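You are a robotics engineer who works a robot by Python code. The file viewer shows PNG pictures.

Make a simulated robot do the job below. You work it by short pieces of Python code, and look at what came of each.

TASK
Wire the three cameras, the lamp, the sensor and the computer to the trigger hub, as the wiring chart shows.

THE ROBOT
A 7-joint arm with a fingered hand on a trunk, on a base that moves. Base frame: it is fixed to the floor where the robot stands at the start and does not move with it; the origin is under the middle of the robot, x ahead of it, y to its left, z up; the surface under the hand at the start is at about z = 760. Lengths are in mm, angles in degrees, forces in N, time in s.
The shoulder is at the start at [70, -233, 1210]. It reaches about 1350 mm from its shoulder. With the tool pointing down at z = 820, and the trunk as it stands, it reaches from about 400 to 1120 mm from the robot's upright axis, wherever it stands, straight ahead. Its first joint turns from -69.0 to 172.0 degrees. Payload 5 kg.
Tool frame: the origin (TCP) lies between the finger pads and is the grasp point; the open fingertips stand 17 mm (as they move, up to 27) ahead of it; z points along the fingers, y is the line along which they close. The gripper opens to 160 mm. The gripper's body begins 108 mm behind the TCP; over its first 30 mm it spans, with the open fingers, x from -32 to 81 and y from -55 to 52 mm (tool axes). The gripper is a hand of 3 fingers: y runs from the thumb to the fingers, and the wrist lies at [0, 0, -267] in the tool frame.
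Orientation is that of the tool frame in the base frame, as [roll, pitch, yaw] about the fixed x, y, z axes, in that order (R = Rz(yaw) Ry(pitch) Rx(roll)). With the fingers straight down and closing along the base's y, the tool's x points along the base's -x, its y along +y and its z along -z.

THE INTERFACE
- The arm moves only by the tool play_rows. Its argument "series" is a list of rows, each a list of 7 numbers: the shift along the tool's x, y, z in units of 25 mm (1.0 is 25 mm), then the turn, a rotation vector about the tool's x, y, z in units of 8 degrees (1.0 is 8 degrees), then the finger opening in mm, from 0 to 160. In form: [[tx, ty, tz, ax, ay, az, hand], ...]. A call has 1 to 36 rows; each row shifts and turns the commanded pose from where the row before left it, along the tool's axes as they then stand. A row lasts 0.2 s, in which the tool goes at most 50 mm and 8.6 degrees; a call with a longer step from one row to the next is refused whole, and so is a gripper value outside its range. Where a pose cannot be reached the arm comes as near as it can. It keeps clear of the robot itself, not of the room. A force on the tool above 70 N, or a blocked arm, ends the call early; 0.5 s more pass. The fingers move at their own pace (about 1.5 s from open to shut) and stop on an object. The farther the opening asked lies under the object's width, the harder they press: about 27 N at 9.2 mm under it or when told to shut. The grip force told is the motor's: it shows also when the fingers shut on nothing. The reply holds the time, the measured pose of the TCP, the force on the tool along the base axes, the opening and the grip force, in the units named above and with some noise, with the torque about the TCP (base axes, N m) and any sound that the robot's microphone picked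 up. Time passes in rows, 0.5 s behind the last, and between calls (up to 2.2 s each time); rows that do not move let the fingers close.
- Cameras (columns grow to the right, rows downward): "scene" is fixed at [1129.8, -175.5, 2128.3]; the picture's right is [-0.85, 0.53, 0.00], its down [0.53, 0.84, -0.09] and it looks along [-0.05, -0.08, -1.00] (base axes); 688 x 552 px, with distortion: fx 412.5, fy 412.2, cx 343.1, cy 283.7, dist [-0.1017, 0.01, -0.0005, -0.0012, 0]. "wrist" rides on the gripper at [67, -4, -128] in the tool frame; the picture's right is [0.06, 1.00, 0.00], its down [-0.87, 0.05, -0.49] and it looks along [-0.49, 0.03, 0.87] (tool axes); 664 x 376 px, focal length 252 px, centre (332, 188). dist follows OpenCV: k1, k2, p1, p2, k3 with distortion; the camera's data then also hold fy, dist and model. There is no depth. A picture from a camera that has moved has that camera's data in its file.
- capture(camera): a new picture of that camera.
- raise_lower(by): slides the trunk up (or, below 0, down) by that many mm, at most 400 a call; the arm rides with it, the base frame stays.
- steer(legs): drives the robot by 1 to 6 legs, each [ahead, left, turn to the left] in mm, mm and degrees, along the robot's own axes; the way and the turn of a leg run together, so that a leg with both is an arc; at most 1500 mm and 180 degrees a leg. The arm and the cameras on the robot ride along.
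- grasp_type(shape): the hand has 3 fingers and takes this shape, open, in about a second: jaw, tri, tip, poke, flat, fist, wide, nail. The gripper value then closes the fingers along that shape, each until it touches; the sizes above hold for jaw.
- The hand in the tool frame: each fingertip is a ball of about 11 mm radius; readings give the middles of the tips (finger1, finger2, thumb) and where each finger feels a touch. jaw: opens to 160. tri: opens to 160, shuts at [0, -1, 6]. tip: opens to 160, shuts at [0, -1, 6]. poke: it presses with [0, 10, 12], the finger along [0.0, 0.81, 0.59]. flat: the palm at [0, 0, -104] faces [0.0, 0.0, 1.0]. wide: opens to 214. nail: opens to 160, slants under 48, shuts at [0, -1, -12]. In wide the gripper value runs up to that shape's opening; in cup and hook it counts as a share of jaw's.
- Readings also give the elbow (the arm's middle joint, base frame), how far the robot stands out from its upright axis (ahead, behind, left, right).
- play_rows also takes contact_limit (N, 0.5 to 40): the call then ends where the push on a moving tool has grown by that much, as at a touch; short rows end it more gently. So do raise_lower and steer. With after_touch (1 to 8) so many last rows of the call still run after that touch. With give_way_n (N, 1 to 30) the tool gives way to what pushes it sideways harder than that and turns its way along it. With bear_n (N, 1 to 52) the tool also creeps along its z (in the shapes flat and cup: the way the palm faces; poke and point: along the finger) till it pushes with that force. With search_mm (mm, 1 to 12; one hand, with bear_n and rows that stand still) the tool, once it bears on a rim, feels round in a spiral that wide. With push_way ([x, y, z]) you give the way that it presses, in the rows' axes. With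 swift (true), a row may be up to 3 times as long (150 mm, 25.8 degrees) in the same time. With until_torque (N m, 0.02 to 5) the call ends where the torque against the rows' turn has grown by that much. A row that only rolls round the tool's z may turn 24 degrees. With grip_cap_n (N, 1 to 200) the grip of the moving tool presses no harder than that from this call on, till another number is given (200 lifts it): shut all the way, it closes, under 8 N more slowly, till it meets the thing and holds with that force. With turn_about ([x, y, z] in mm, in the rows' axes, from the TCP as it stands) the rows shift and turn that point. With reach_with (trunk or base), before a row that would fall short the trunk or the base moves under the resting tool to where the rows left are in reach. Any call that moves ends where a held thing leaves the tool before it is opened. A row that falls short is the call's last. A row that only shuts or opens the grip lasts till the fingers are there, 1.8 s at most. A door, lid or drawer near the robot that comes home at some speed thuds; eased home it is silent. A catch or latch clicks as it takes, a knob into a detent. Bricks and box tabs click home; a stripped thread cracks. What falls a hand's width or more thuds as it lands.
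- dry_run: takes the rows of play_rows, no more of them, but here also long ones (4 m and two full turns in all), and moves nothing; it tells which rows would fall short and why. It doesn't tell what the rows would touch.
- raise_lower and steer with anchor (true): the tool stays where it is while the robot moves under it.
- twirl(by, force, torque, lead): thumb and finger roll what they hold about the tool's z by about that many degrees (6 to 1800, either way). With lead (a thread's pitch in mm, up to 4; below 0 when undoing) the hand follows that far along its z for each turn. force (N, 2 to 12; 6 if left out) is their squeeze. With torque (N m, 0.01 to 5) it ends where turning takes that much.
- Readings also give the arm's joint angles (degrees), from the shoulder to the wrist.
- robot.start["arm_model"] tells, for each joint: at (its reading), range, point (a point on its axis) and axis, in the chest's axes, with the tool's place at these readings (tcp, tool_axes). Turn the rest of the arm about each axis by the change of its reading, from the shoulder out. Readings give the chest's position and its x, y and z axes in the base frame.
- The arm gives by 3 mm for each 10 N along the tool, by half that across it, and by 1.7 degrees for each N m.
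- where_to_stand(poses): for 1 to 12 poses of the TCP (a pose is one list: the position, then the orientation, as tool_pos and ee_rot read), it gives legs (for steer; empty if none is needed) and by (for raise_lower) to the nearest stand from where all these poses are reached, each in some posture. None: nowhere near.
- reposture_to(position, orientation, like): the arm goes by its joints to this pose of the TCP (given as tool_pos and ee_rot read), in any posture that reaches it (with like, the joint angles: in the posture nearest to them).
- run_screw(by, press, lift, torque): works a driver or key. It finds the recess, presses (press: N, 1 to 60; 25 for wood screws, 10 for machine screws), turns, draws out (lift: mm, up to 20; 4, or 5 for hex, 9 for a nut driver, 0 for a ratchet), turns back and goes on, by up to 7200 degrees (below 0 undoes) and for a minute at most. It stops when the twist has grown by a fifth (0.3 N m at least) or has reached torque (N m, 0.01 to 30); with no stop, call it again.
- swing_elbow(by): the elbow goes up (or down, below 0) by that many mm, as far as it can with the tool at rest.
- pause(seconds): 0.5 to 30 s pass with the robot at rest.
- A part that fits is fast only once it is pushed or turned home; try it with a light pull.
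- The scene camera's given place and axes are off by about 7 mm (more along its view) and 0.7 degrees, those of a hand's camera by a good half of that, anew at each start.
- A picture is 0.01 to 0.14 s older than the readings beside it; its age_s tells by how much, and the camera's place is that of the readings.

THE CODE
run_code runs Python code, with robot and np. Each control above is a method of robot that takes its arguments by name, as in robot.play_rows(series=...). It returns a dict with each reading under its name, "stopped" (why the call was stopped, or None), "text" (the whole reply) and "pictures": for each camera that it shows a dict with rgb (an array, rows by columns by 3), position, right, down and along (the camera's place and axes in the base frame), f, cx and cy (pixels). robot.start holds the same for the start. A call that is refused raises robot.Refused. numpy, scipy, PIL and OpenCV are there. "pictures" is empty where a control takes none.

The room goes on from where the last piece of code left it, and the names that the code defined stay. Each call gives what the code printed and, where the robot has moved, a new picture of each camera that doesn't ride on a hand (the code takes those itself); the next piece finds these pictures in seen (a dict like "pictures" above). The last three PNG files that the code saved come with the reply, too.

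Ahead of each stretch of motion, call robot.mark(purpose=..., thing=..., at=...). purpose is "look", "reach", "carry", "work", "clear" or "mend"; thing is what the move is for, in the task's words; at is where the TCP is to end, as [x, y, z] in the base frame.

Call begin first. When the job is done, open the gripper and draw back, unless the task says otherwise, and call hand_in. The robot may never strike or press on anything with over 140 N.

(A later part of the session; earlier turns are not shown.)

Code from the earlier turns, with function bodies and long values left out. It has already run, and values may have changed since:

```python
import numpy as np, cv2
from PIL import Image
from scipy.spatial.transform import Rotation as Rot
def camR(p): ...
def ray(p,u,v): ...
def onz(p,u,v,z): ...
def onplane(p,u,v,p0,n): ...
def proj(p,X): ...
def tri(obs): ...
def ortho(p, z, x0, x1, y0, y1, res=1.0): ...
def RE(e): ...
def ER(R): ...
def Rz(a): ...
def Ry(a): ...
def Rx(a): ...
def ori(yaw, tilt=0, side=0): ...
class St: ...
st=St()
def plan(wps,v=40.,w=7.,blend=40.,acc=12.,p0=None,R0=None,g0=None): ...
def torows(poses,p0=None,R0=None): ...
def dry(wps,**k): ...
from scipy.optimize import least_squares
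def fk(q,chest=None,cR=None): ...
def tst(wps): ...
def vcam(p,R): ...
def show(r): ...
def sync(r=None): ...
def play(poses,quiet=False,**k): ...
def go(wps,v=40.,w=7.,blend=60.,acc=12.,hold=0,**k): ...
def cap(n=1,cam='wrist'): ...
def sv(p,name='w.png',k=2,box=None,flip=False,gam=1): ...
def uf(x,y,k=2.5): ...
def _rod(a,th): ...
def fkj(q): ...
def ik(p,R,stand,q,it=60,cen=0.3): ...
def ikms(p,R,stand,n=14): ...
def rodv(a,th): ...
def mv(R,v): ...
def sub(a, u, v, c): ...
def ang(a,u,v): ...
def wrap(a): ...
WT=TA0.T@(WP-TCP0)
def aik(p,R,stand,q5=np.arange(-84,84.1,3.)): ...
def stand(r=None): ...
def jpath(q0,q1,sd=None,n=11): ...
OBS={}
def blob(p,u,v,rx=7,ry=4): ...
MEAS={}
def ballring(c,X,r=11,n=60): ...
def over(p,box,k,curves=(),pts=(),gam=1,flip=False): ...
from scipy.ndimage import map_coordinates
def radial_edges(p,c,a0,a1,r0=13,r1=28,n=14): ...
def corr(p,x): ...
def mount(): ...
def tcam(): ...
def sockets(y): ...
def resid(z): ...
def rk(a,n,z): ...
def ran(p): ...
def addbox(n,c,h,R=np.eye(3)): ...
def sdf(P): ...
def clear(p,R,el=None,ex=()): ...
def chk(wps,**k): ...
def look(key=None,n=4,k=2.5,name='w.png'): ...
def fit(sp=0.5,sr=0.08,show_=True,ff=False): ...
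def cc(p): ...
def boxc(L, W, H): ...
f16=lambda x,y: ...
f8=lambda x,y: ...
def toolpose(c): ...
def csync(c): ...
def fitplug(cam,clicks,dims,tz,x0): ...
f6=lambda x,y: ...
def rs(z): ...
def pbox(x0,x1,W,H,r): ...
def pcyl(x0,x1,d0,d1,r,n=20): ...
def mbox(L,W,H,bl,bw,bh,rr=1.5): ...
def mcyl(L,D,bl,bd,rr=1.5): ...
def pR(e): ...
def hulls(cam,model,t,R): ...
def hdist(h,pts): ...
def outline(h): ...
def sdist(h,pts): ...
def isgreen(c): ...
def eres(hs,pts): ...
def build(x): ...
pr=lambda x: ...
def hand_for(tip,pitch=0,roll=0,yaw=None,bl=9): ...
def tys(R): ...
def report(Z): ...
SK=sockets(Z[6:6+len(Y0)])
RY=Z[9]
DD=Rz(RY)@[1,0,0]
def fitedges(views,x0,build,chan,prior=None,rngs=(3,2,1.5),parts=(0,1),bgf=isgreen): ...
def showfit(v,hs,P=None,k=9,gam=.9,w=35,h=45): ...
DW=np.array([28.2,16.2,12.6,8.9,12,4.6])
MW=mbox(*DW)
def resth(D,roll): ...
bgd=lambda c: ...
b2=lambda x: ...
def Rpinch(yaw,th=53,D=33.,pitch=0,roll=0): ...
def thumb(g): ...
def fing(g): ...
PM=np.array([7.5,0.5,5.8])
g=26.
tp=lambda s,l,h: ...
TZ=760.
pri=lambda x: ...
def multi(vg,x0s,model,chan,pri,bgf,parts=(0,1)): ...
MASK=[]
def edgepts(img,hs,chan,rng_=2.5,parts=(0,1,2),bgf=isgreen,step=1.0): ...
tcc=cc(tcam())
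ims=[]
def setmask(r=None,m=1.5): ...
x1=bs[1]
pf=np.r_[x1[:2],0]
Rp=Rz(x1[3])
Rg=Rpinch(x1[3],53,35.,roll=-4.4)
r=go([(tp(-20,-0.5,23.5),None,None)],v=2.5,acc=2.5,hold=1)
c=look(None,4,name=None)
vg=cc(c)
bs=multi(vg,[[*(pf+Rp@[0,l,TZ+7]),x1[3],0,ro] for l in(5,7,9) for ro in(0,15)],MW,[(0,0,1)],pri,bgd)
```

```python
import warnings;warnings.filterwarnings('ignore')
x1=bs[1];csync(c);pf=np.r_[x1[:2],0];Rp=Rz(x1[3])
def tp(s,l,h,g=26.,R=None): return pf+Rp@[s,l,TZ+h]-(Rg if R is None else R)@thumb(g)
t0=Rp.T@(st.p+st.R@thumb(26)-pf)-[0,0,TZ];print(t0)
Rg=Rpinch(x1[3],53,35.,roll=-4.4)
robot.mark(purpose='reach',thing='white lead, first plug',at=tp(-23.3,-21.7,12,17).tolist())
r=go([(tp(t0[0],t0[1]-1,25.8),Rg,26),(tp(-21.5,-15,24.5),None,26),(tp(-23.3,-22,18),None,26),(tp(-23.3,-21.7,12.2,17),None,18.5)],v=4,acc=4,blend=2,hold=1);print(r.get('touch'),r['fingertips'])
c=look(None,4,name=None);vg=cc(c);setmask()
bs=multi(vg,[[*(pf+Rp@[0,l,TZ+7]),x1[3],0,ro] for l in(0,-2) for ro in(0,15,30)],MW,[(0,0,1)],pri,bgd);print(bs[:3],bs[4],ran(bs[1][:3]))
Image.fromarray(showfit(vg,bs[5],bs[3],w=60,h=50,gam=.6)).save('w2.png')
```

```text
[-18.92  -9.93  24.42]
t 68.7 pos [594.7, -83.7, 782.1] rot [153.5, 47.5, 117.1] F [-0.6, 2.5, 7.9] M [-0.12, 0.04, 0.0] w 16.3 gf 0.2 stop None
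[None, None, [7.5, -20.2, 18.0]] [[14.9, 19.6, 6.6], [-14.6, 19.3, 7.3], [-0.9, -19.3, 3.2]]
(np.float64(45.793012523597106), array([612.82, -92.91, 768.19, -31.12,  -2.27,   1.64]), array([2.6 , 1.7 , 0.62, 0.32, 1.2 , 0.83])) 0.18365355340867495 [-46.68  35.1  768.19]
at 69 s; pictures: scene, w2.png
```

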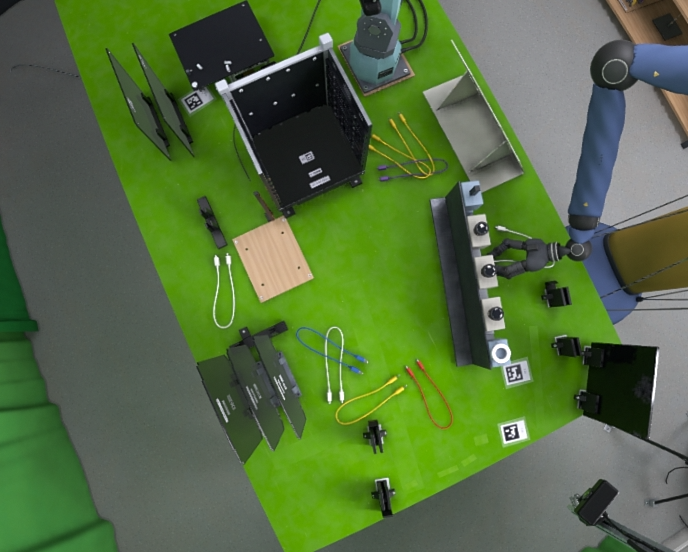

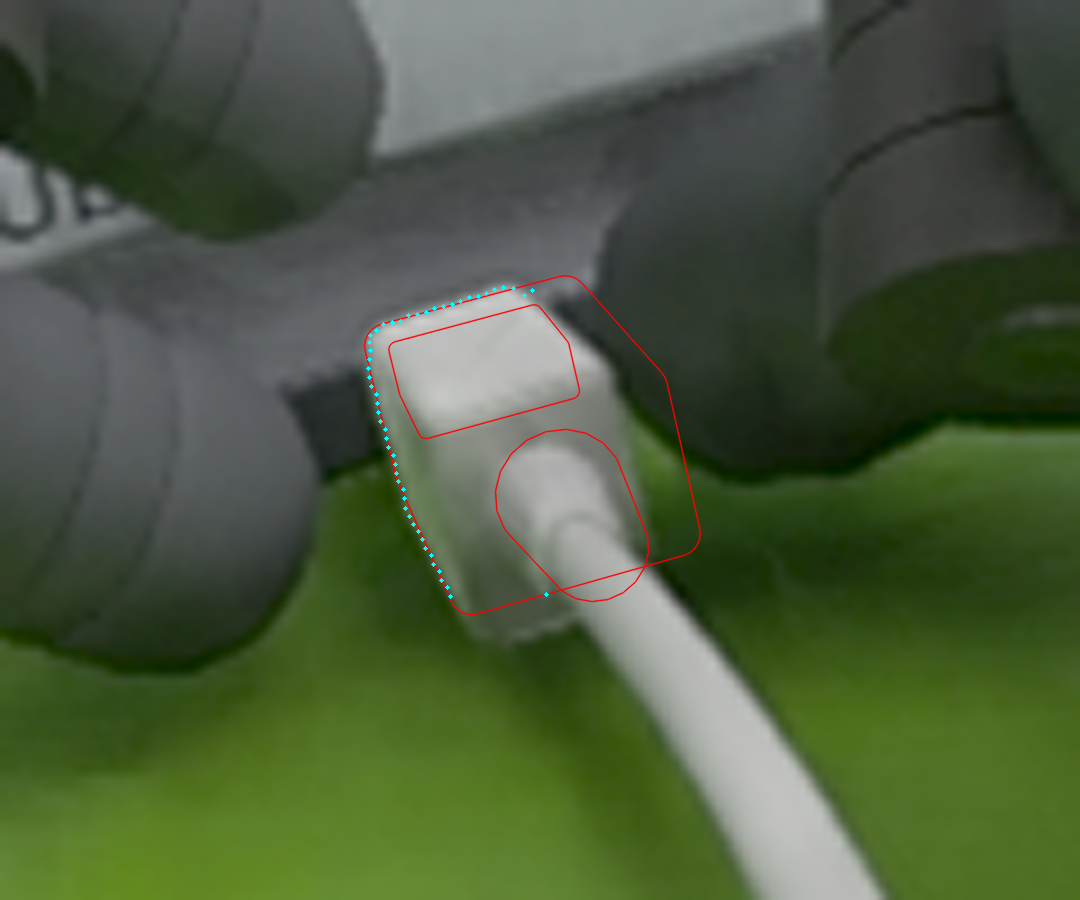

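```python
c=cap(6);vg=cc(c)
bs=multi(vg,[[*(pf+Rp@[0,l,TZ+8]),x1[3],0,ro] for l in(0,-2,2) for ro in(90,80)],MW,[(0,0,1)],pri,bgd);print(bs[:3],bs[4],ran(bs[1][:3]))
Image.fromarray(showfit(vg,bs[5],bs[3],w=60,h=50,gam=.6)).save('w2.png')
x1=bs[1];csync(c);pf=np.r_[x1[:2],0];Rp=Rz(x1[3])
for t in st.last['fingertips']:print(Rp.T@(st.p+st.R@np.array(t)-pf)-[0,0,TZ])
Image.fromarray(ortho(cap(3,'scene'),765,250,750,-350,200,0.6)).save('o.png')
```

```text
(np.float64(37.205384036969235), array([625.99, -99.47, 763.09, -31.86,   4.03,  89.85]), array([1.62, 1.04, 0.39, 0.45, 0.88, 0.74])) 0.19514281750579698 [-47.28  20.39 763.09]
[-33.5   21.46  12.86]
[-15.95  10.87  34.1 ]
[-34.11 -20.62  14.78]
at 69 s; pictures: w2.png, o.png
```

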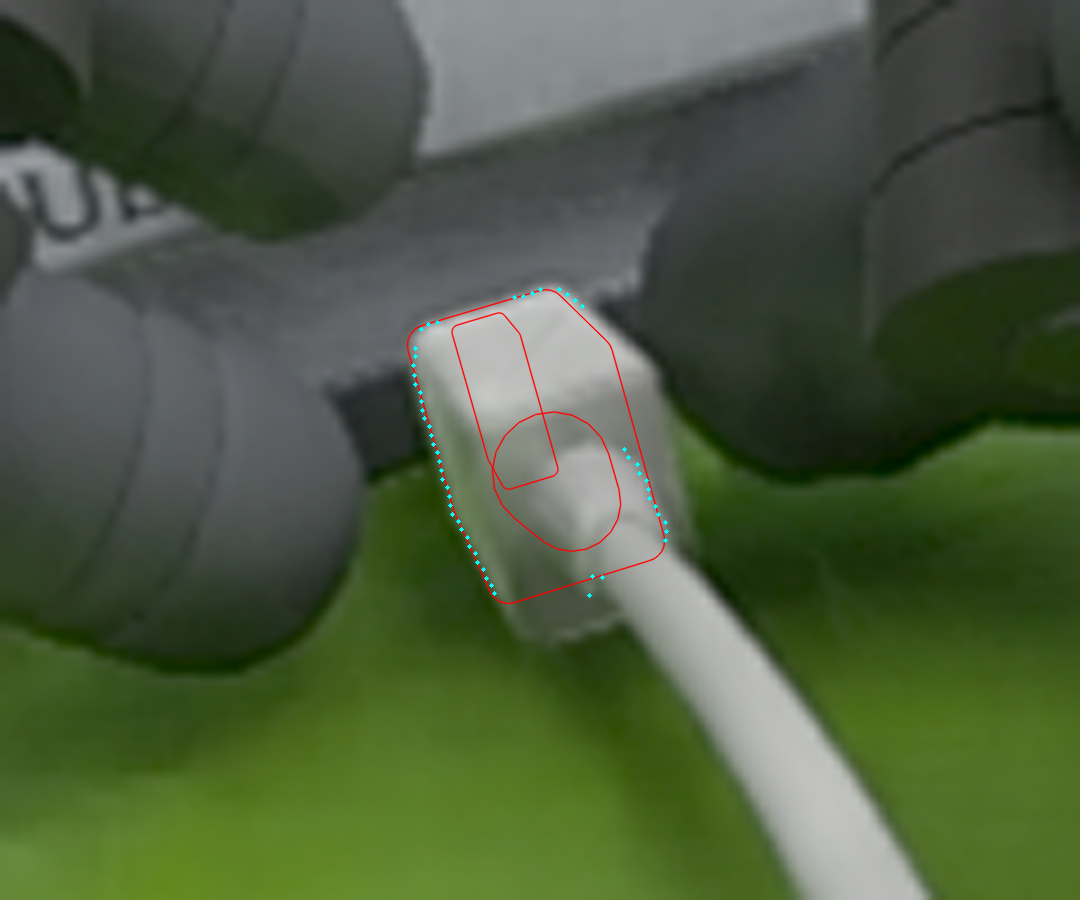

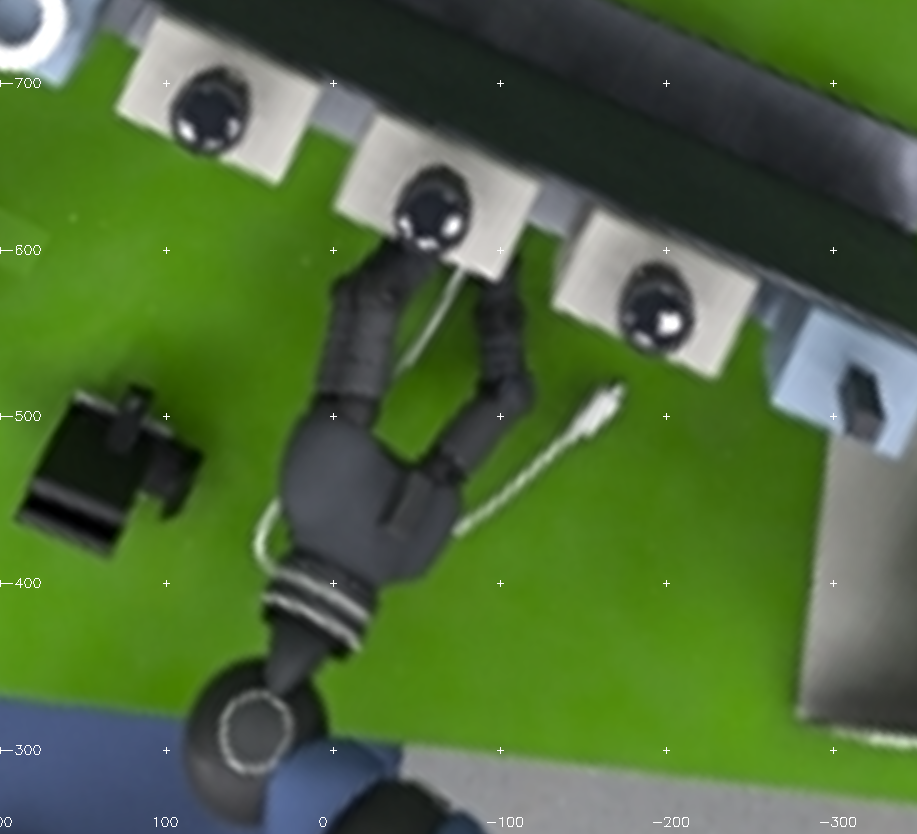

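```python
setmask(m=0.3)
pri2=lambda x:pri(x)+[(ran(x[:3])[1]-31.3)/0.7,x[4]/1]
bs=multi(vg,[[*rk(a_,31.3,768),-29,0,90] for a_ in(-45,-47,-49)],MW,[(0,0,1)],pri2,lambda c:isgreen(c)|(c.max()<60));print(bs[:3],bs[4],ran(bs[1][:3]))
Image.fromarray(showfit(vg,bs[5],bs[3],w=60,h=50,gam=.6,k=7)).save('w2.png')
x1=bs[1];pf=np.r_[x1[:2],0];Rp=Rz(x1[3])
for t in st.last['fingertips']:print(Rp.T@(st.p+st.R@np.array(t)-pf)-[0,0,TZ])
Rrel=Rpinch(0,53,35.,roll=-4.4)
for n in('A_DATA','B_DATA','C_DATA','OUT'):
    for ro in(90,-90):
        R=pR([RY,0,ro])@Rrel;p=SK[n]-DD*24-R@PM;o=aik(p,R,stand())
        print(n,ro,'wrist',ran(p+R@WT).round(),clear(p,R),[q.round().astype(int).tolist() for q in o[:1]],len(o))
```

```text
(np.float64(35.37724057164609), array([617.95, -94.17, 765.33, -30.3 ,   0.37,  90.84]), array([1.  , 0.65, 0.25, 0.39, 0.85, 0.65])) 0.2125258280773892 [-45.74  29.9  765.33]
[-23.28  21.84  12.86]
[-6.03 10.78 34.1 ]
[-25.03 -20.2   14.78]
A_DATA 90 wrist [-67. 237. 901.] (36, 'holder1') [[12, 37, -55, 92, 30, 3, 59, 52, 2, -257, 1081]] 48
A_DATA -90 wrist [273. 237. 908.] (-12, 'holder2') [[13, -19, -21, 63, 78, 14, -153, 4, 122, 234, 1026]] 4
B_DATA 90 wrist [-192.  237.  901.] (74, 'chart') [[7, 46, -51, 93, 30, 9, 66, 51, -52, -318, 1128]] 69
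B_DATA -90 wrist [148. 237. 908.] (-11, 'holder1') [[6, -10, -19, 77, 72, 8, -156, 12, 52, 165, 989]] 10
C_DATA 90 wrist [-317.  237.  901.] (-13, 'chart') [[1, 53, -45, 91, 30, 17, 72, 53, -101, -358, 1173]] 55
C_DATA -90 wrist [ 23. 237. 908.] (-6, 'holder1') [[1, -3, -15, 85, 66, 3, -156, 16, -8, 99, 973]] 15
OUT 90 wrist [-410.  237.  901.] (-35, 'chart') [[-6, 55, -36, 87, 27, 24, 75, 57, -140, -368, 1192]] 55
OUT -90 wrist [-70. 237. 908.] (69, 'holder1') [[-2, 4, -12, 89, 63, -1, -153, 19, -47, 41, 971]] 18
at 69 s; pictures: w2.png
```

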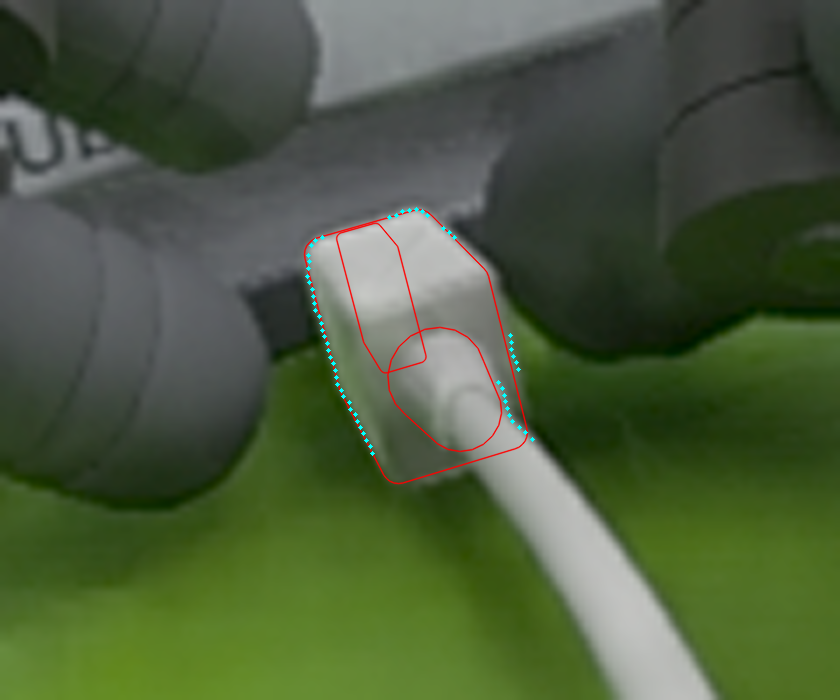

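```python
robot.mark(purpose='reach',thing='white lead, first plug',at=st.p.tolist())
r=go([(st.p+Rp@[1.5,-2,0.9],None,18.5)],v=3,acc=3)
r=play([(st.p,st.R,0.)]*2,grip_cap_n=6);print(r['fingertips'],r.get('touch'))
r=play([(st.p,st.R,0.)]*2,grip_cap_n=20);print(r['fingertips'],r.get('touch'))
robot.mark(purpose='carry',thing='white lead to a camera DATA socket',at=rk(-22,60,905).tolist())
r=go([(st.p+[0,0,25]-DD*4,None,0),(st.p+[0,0,70]-DD*30,None,0)],v=12,acc=5,blend=15,hold=1);print(r['fingertips'],r.get('touch'))
c=look(None,4,k=2);sv(c,'w2.png',8,(270,115,400,225),flip=True,gam=.7)
```

```text
t 69.4 pos [595.3, -85.4, 783.3] rot [153.6, 47.5, 117.1] F [0.8, 2.3, 7.6] M [-0.07, -0.01, 0.01] w 17.7 gf 0.0 stop None
t 70.5 pos [593.8, -85.4, 783.3] rot [153.2, 47.3, 116.9] F [-0.9, 1.8, 6.2] M [0.11, -0.08, 0.01] w 2.8 gf 5.6 stop None
[[14.2, 16.0, 7.1], [-15.5, 7.3, 5.6], [0.3, -12.1, 3.1]] [[17.5, 12.2, 15.1], None, [4.7, -3.4, 5.0]]
t 71.3 pos [594.1, -85.3, 783.2] rot [153.2, 47.3, 116.9] F [-0.1, 2.1, 5.7] M [0.14, -0.06, 0.03] w 2.1 gf 20.7 stop None
[[15.4, 15.1, 5.8], [-14.8, 2.5, 2.4], [-0.7, -9.0, 3.0]] [[15.2, 11.0, 10.4], None, [1.8, -2.1, 4.1]]
t 73.3 pos [565.4, -74.5, 850.3] rot [153.7, 47.5, 117.2] F [-0.3, -0.2, 0.1] M [0.02, -0.04, 0.01] w 2.1 gf 9.5 stop None
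[[14.6, 14.9, 6.3], [-15.1, 3.1, 4.6], [-0.3, -11.0, 4.1]] [[10.1, 7.9, 5.8], None, [4.2, -3.2, 4.5]]
at 73 s; pictures: scene, w.png, w2.png
```

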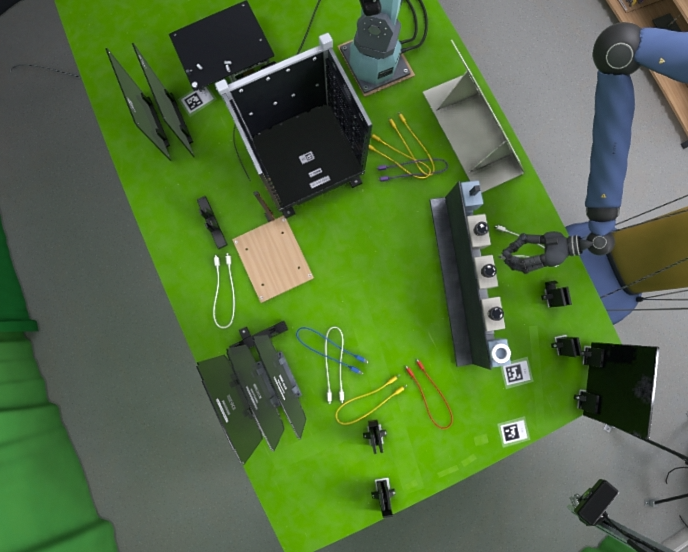

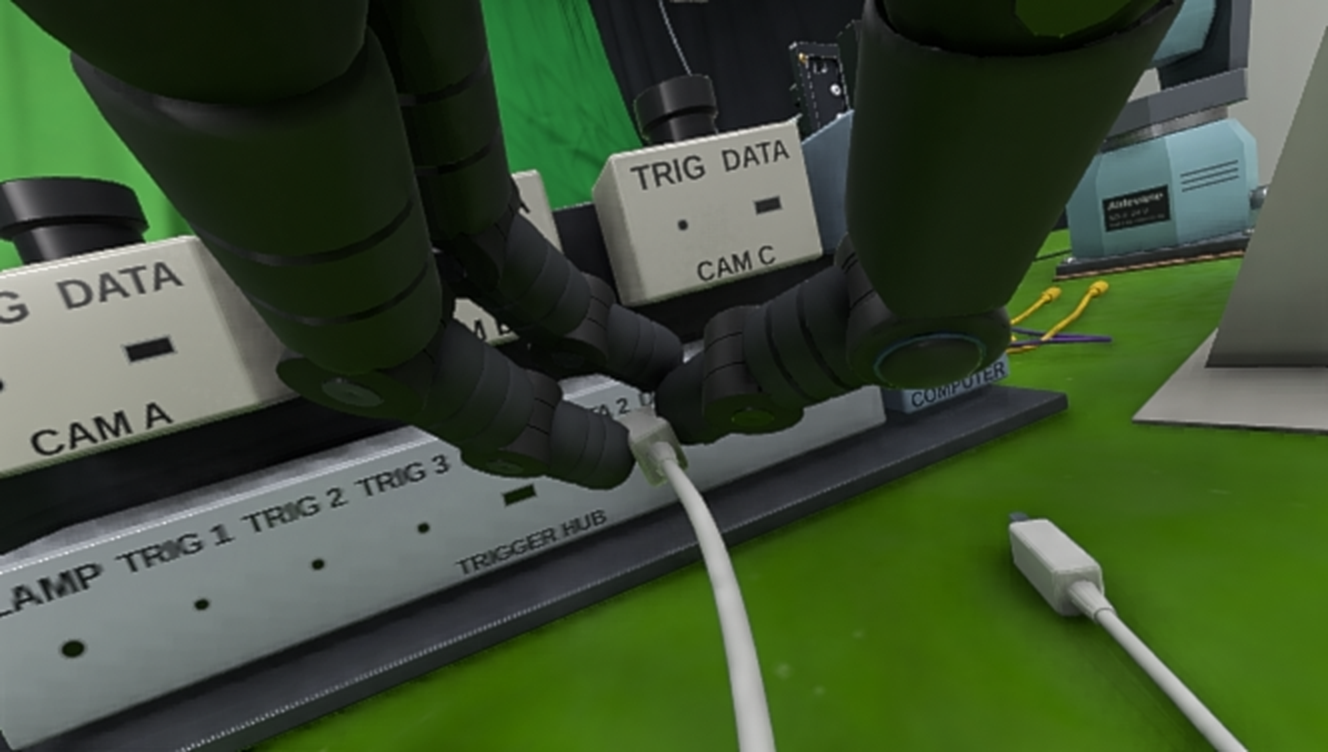

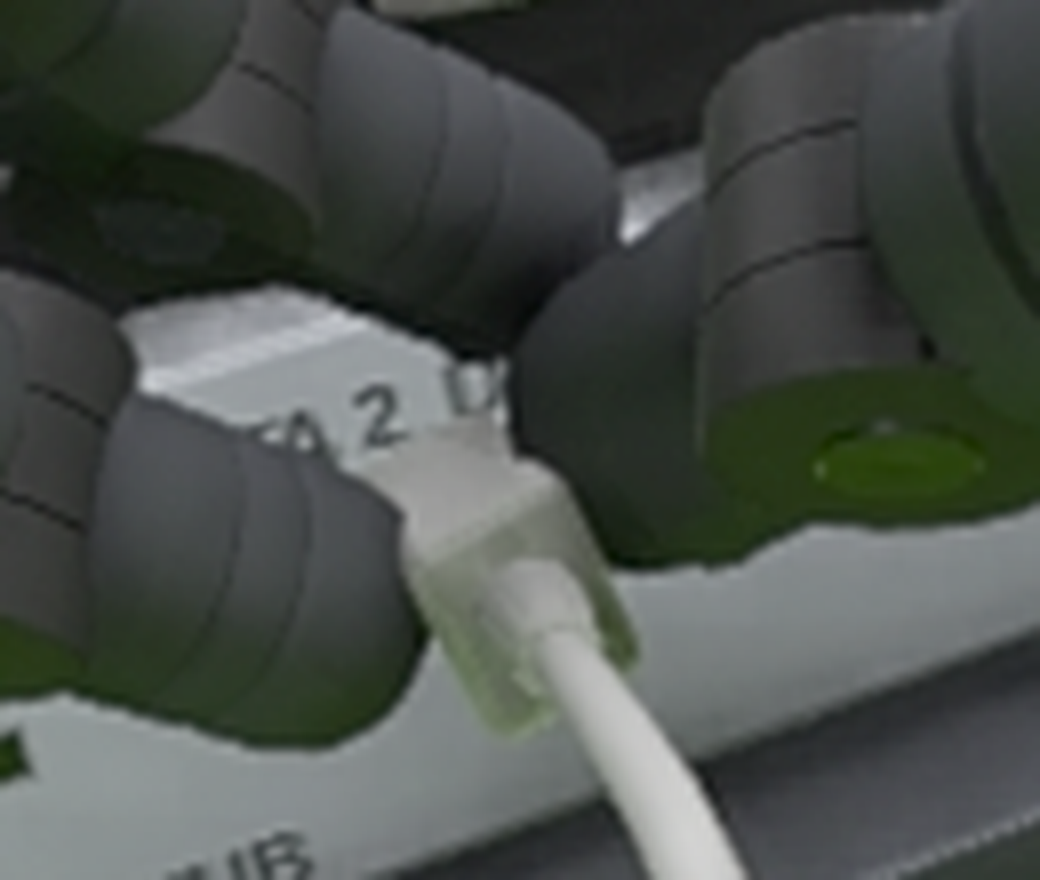

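```python
def creases(cam,D,t,R,r=1.5):
    L,W,H=D[:3];c0=np.array([-L/2,0,0]);hs=np.array([L/2,W/2,H/2]);oc=R.T@(cam['position']-t)-c0;out=[]
    for k in range(3):
        i,j=[a for a in range(3) if a!=k]
        for si in(-1,1):
            for sj in(-1,1):
                if si*oc[i]-hs[i]>0.12*np.linalg.norm(oc) and sj*oc[j]-hs[j]>0.12*np.linalg.norm(oc):
                    e=np.zeros((2,3));e[:,i]=si*(hs[i]-0.29*r);e[:,j]=sj*(hs[j]-0.29*r);e[:,k]=[-hs[k]+2.5,hs[k]-2.5]
                    out.append(((k,si,sj),e+c0))
    return out
def gsearch(im,P,N,rng_,thr=5):
    ds=np.arange(-rng_-1.5,rng_+1.51,0.1);out=[];wt=[]
    for p_,n_ in zip(P,N):
        Q=p_+ds[:,None]*n_;C=np.stack([map_coordinates(im[...,k],[Q[:,1],Q[:,0]],order=1,mode='nearest') for k in range(3)],1)
        g=np.linalg.norm(C[14:]-C[:-14],axis=1)/1.7;dd=ds[7:-7];m=np.where(np.abs(dd)<=rng_)[0]
        k=m[(g[m]*np.exp(-0.5*(dd[m]/rng_)**2)).argmax()]
        lo,hi=max(k-8,0),k+9;w=np.clip(g[lo:hi]-0.6*g[k],0,None)
        out.append(p_+n_*(w*dd[lo:hi]).sum()/max(w.sum(),1e-9));wt.append(min(g[k]/25,1) if g[k]>thr and m[0]<k<m[-1] else 0)
    return np.array(out).reshape(-1,2),np.array(wt)
def unmasked(P,extra=()):
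    ok=np.ones(len(P),bool)
    for c0,r_ in list(MASK)+list(extra): ok&=np.linalg.norm(P-c0,axis=1)>r_
    return ok
def gfit(cam,x0,model,D,prior,rngs=(3,2,1.5,1.2),box=True,extra=(),use=(0,1,2)):
    im=cam['rgb'].astype(float);x=np.array(x0,float)
    for rg in rngs:
        R=pR(x[3:]);hs=hulls(cam,model,x[:3],R);items=[]
        cord=[(proj(cam,x[:3]+R@[-D[0]-s_,0,0])[0],5.5+0.12*s_) for s_ in range(10,40,3)]
        ax=proj(cam,x[:3])[0]-proj(cam,x[:3]+R@[-D[0],0,0])[0];al=np.linalg.norm(ax);ax/=al
        for i in use:
            O=outline(hs[i]);s_=np.r_[0,np.cumsum(np.linalg.norm(np.diff(O,axis=0),axis=1))];ss=np.arange(0,s_[-1],1.)
            f=lambda s:np.c_[np.interp(s%s_[-1],s_,O[:,0]),np.interp(s%s_[-1],s_,O[:,1])]
            P=f(ss);T=f(ss+1.2)-f(ss-1.2);Ln=np.linalg.norm(T,axis=1);N=np.c_[T[:,1],-T[:,0]]/Ln[:,None];ok=(Ln>2.3)&unmasked(P,extra)
            if i==0: ok&=(sdist(hs[2],P)>1.5)&(sdist(hs[1],P)>0.3)&unmasked(P,cord)
            if i==1: ok&=sdist(hs[0],P)>1.5
            if i==2: ok&=(np.abs(N@ax)<0.4)
            Q,w=gsearch(im,P[ok],N[ok],rg);items.append((i,Q[w>0],w[w>0]*(0.5 if i==2 else 1)))
        if box:
            for key,e in creases(cam,D,x[:3],R):
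                a,b=proj(cam,e@R.T+x[:3]);n=int(np.linalg.norm(b-a))
                if n<3: continue
                P=a+np.linspace(0,1,n)[:,None]*(b-a);d=(b-a)/np.linalg.norm(b-a);ok=unmasked(P,list(extra)+cord)&(sdist(hs[2],P)>1.5)&(sdist(hs[0],P)<-2)
                Q,w=gsearch(im,P[ok],np.tile([d[1],-d[0]],(ok.sum(),1)),rg);items.append((e,Q[w>0],0.7*w[w>0]))
        def f(x):
            R=pR(x[3:]);hs=hulls(cam,model,x[:3],R);o=[]
            for e,Q,w in items:
                if len(Q)==0: continue
                if isinstance(e,int): o.append(sdist(hs[e],Q)*w/0.3)
                else:
                    a,b=proj(cam,e@R.T+x[:3]);d=(b-a)/np.linalg.norm(b-a);o.append((Q-a)@[d[1],-d[0]]*w/0.3)
            return np.concatenate(o+[prior(x)])
        so=least_squares(f,x,loss='cauchy');x=so.x
    Q=np.vstack([q for _,q,_ in items]);w=np.concatenate([w for _,_,w in items]);res=so.fun[:len(w)]/w*0.3
    sc=(w*np.exp(-(res/0.5)**2)).sum()-0.5*np.sum(np.square(prior(x)))
    return dict(sc=sc,x=x,sd=np.sqrt(np.diag(np.linalg.pinv(so.jac.T@so.jac))),Q=Q,hs=hulls(cam,model,x[:3],pR(x[3:])),cr=[proj(cam,e@pR(x[3:]).T+x[:3]) for _,e in creases(cam,D,x[:3],pR(x[3:]))] if box else [])
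def gshow(cam,F,k=9,w=38,h=36,gam=.7,marks=()):
    A=np.vstack([outline(q) for q in F['hs']]);c0=((A.min(0)+A.max(0))/2).round().astype(int)
    box=(int(np.clip(c0[0]-w,0,664-2*w)),int(np.clip(c0[1]-h,0,376-2*h)));box=box+(box[0]+2*w,box[1]+2*h)
    im=over(cam,box,k,[outline(q) for q in F['hs']]+F['cr'],marks,gam=gam)
    for u,w_ in F['Q']: cv2.circle(im,(int((u-box[0]+.5)*k),int((w_-box[1]+.5)*k)),2,(0,255,255),-1)
    return np.hstack([over(cam,box,k,gam=gam)[::-1,::-1],im[::-1,::-1]])
def gbest(cam,x0s,*a,**k):
    Fs=[]
    for x0 in x0s:
        try: Fs.append(gfit(cam,x0,*a,**k))
        except Exception as ex: print('x',ex)
    return max(Fs,key=lambda F:F['sc'])
c=cap(10);vg=cc(c);setmask(m=0.8);csync(c)
ft=np.array(st.last['fingertips']);mid=st.p+st.R@((ft[0]+ft[2])/2)
x0=np.r_[mid+Rp@[23,0,-6],-30,0,76]
F=gbest(vg,[x0+np.r_[Rp@[0,l,h],0,0,0] for l in(-2,0,2) for h in(-2,0)],MW,DW,lambda x:[((Rp.T@(x[:3]-mid))[0]-23)/2,x[4]/8,(x[3]+30)/8])
print(F['sc'],F['x'],F['sd'],Rp.T@(F['x'][:3]-mid));Image.fromarray(gshow(vg,F)).save('w.png')
```

```text
32.22007063612529 [589.47 -83.33 837.94 -27.16  -6.04  78.65] [0.79 0.48 0.25 0.55 0.45 1.17] [22.47  1.21 -5.47]
at 73 s; pictures: w.png
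```

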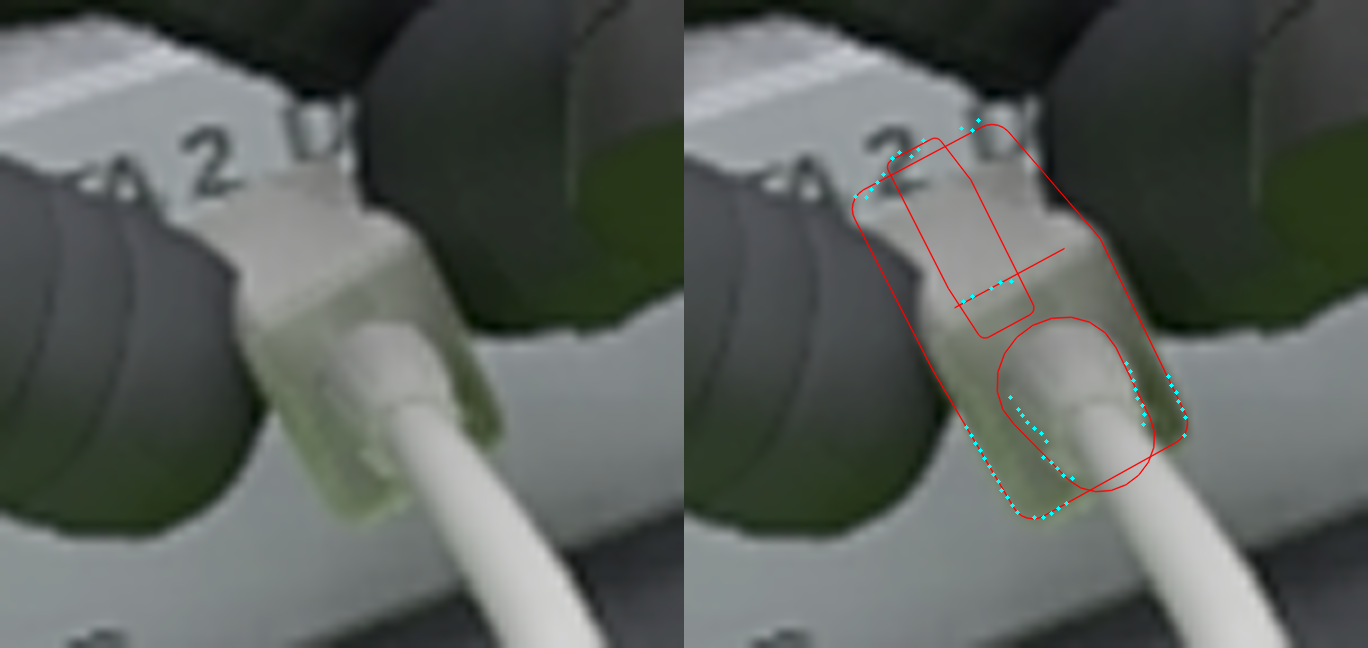

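```python
xx=np.r_[F['x'][:2],F['x'][2]-3,-28.5,0,77.5]
RPT=st.R.T@pR(xx[3:]);PPT=st.R.T@(xx[:3]-st.p)
ph,Rh=hand_for(SK['B_DATA']-DD*45,roll=180);print(ran(ph),'wrist',ran(ph+Rh@WT))
wps=[(ph,Rh,0)]
chk(wps,v=20,w=6);print(aik(ph,Rh,stand())[:2].round())
r=go(wps,v=20,w=6,acc=5,hold=2);print(r['joint angles'],r['elbow'],r['fingertips'],r.get('touch'))
```

```text
[-36.71  77.09 896.15] wrist [-195.2   288.99  862.7 ]
18 clear (50, 'holder1') | every row is in reach
[[  -3.   40.  -42.   93.   30.   20.   71.   51. -112. -271. 1089.]
 [  -4.   39.  -38.   93.   27.   20.   69.   51. -121. -260. 1082.]]
t 78.0 pos [579.0, -64.6, 894.4] rot [81.4, -31.7, 107.5] F [0.0, 0.0, -0.6] M [-0.01, -0.03, -0.01] w 0.3 gf 9.1 stop None
[33.6, 47.9, -104.3, 88.9, 70.6, 1.7, 88.7] [87.3, -357.5, 1188.0] [[14.8, 13.8, 6.6], [-14.8, 2.4, 3.1], [0.0, -11.9, 4.3]] [[10.4, 6.8, 6.2], None, [4.0, -4.3, 4.4]]
at 78 s; pictures: scene
```

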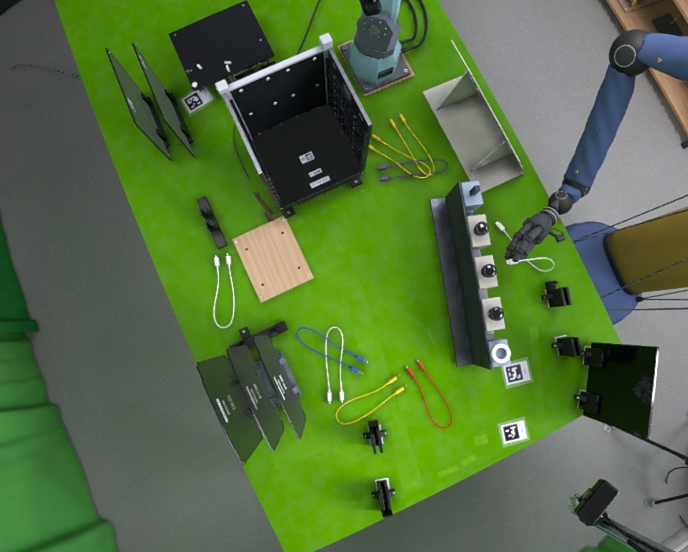

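```python
c=look('i',10,k=2);sv(c,'w2.png',8,(270,115,400,225),flip=True,gam=.8)
Image.fromarray(ortho(cap(3,'scene'),765,250,750,-350,200,0.7)).save('o.png')
```

```text
at 78 s; pictures: w.png, w2.png, o.png
```

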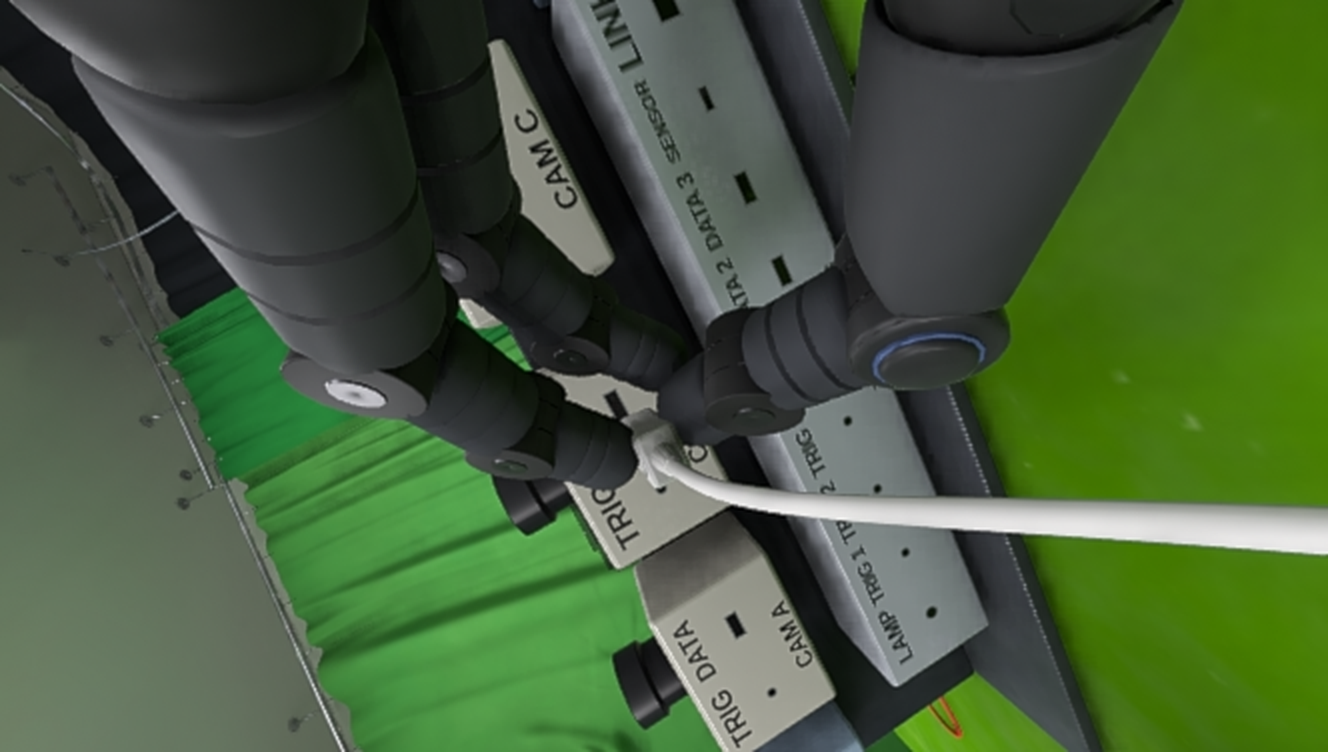

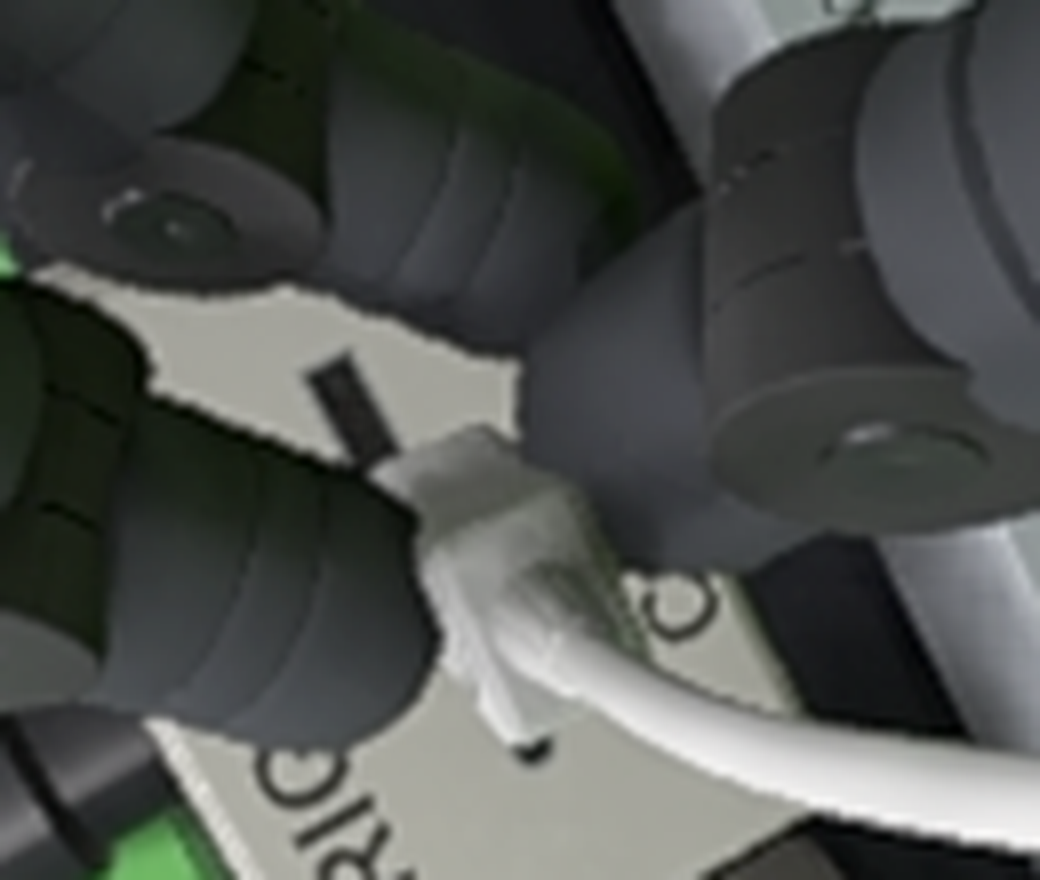

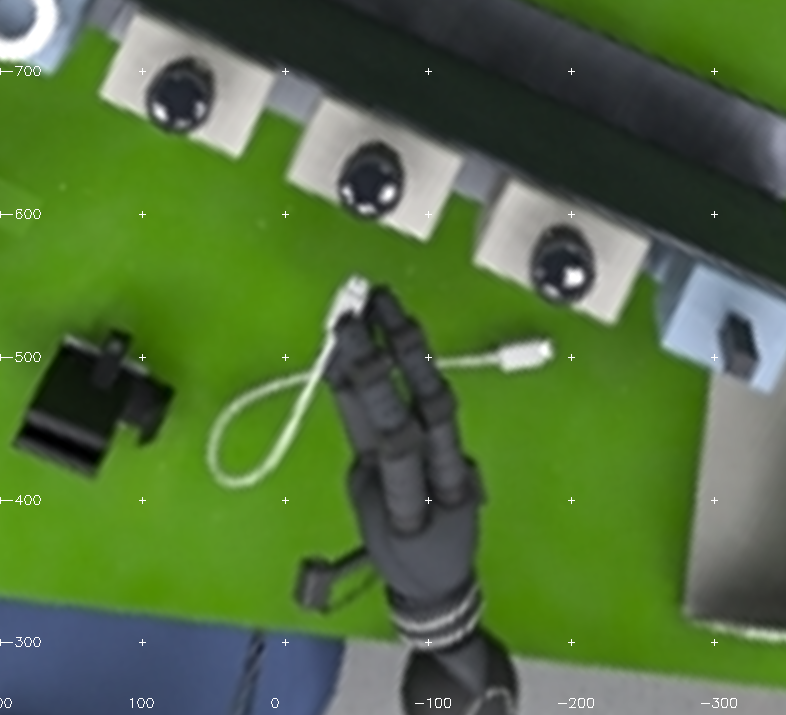

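```python
def inhand(c,model,D,x0=None,sds=(2,8,8),offs=((0,0),(0,1.5),(0,-1.5),(1.5,0),(-1.5,0)),show_=True,box=True,**k):
    vg=cc(c);pT,RT=toolpose(c);setmask(m=0.8)
    R0=RT@RPT;t0=pT+RT@PPT;e0=Rot.from_matrix(R0).as_euler('ZYX',degrees=True)
    pri=lambda x:[(R0.T@(x[:3]-t0))[0]/sds[0],(x[3]-e0[0])/sds[1],(x[4]-e0[1])/sds[1],(x[5]-e0[2])/sds[2]]
    F=gbest(vg,[np.r_[t0+R0@[0,a,b],e0] for a,b in offs],model,D,pri,box=box,**k)
    x=F['x'];F['RPT']=RT.T@pR(x[3:]);F['PPT']=RT.T@(x[:3]-pT);F['cam']=vg
    print('sc %.0f'%F['sc'],'a,n,z',ran(x[:3]),'ypr',x[3:]-[RY,0,0],'sd',F['sd'],'moved',R0.T@(x[:3]-t0),x[3:]-e0)
    if show_: Image.fromarray(gshow(vg,F)).save('f.png')
    return F
F=inhand(c,MW,DW,use=(0,))
u2=lambda x,y:uf(x,y,2)
for n,g_ in {'A_DATA':(736,625),'A_TRIG':(771,692),'H_LAMP':(931,611),'H_T1':(905,552),'H_T3':(848,421),'H_D2':(782,270),'H_D3':(745,187),'H_SENS':(706,98)}.items():
    rx,ry=(9,11) if ('D' in n) else (7,9) if n=='H_SENS' else (5,5);MEAS['i',n]=blob(c,*u2(*g_),rx=rx,ry=ry)
for n,g_ in {'C_DATA':(738,25),'C_TRIG':(627,60),'H_LINK':(844,262),'H_SENS':(754,297),'H_D3':(660,333),'H_T3':(347,457),'H_T2':(230,502),'H_T1':(108,550)}.items():
    rx,ry=(13,9) if ('D' in n or n=='H_LINK') else (9,7) if n=='H_SENS' else (6,6)
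    if n!='C_DATA':MEAS['h',n]=blob(OBS['h'],*u2(*g_),rx=rx,ry=ry)
Z=fit();report(Z)
```

```text
sc 25 a,n,z [-17.49  56.28 904.8 ] ypr [  1.72  -2.37 176.47] sd [0.95 0.22 0.28 0.53 0.6  1.77] moved [-0.93 -0.94 -0.4 ] [ 1.4  -2.01 -3.34]
[-0.26  2.36  0.31  0.11 -0.3  -0.01] [ 664.52  -63.81  811.35  -24.15   40.07   95.2     0.05  240.49  147.27  103.16   22.13  -21.96 -102.98 -147.21 -240.27 -240.17] df 8.512140941384502e-05
  sd [0.44 0.45 0.77 0.07 0.07 0.05 0.7  0.45 0.58 0.08 0.09 0.22 0.15] rms px 0.6002225692298968
[[-0.06  0.04 -0.15 -0.   -0.02  0.01]
 [-0.16  2.27  0.32 -0.09  0.   -0.05]
 [-0.19  0.29  0.24 -0.07  0.    0.1 ]
 [ 0.3  -0.22 -0.61  0.03 -0.08 -0.03]
 [ 0.56 -0.43  0.21  0.05  0.03  0.  ]
 [-1.19 -1.01 -0.35  0.06 -0.01 -0.  ]
 [ 0.24  0.28  0.15  0.01  0.04  0.  ]]
a {}
b {}
c {}
f {}
g {}
h {'H_LINK': [2.4, 2.3], 'H_SENS': [-0.3, -0.1]}
i {'H_D2': [2.9, 5.5]}
at 78 s; pictures: f.png
```

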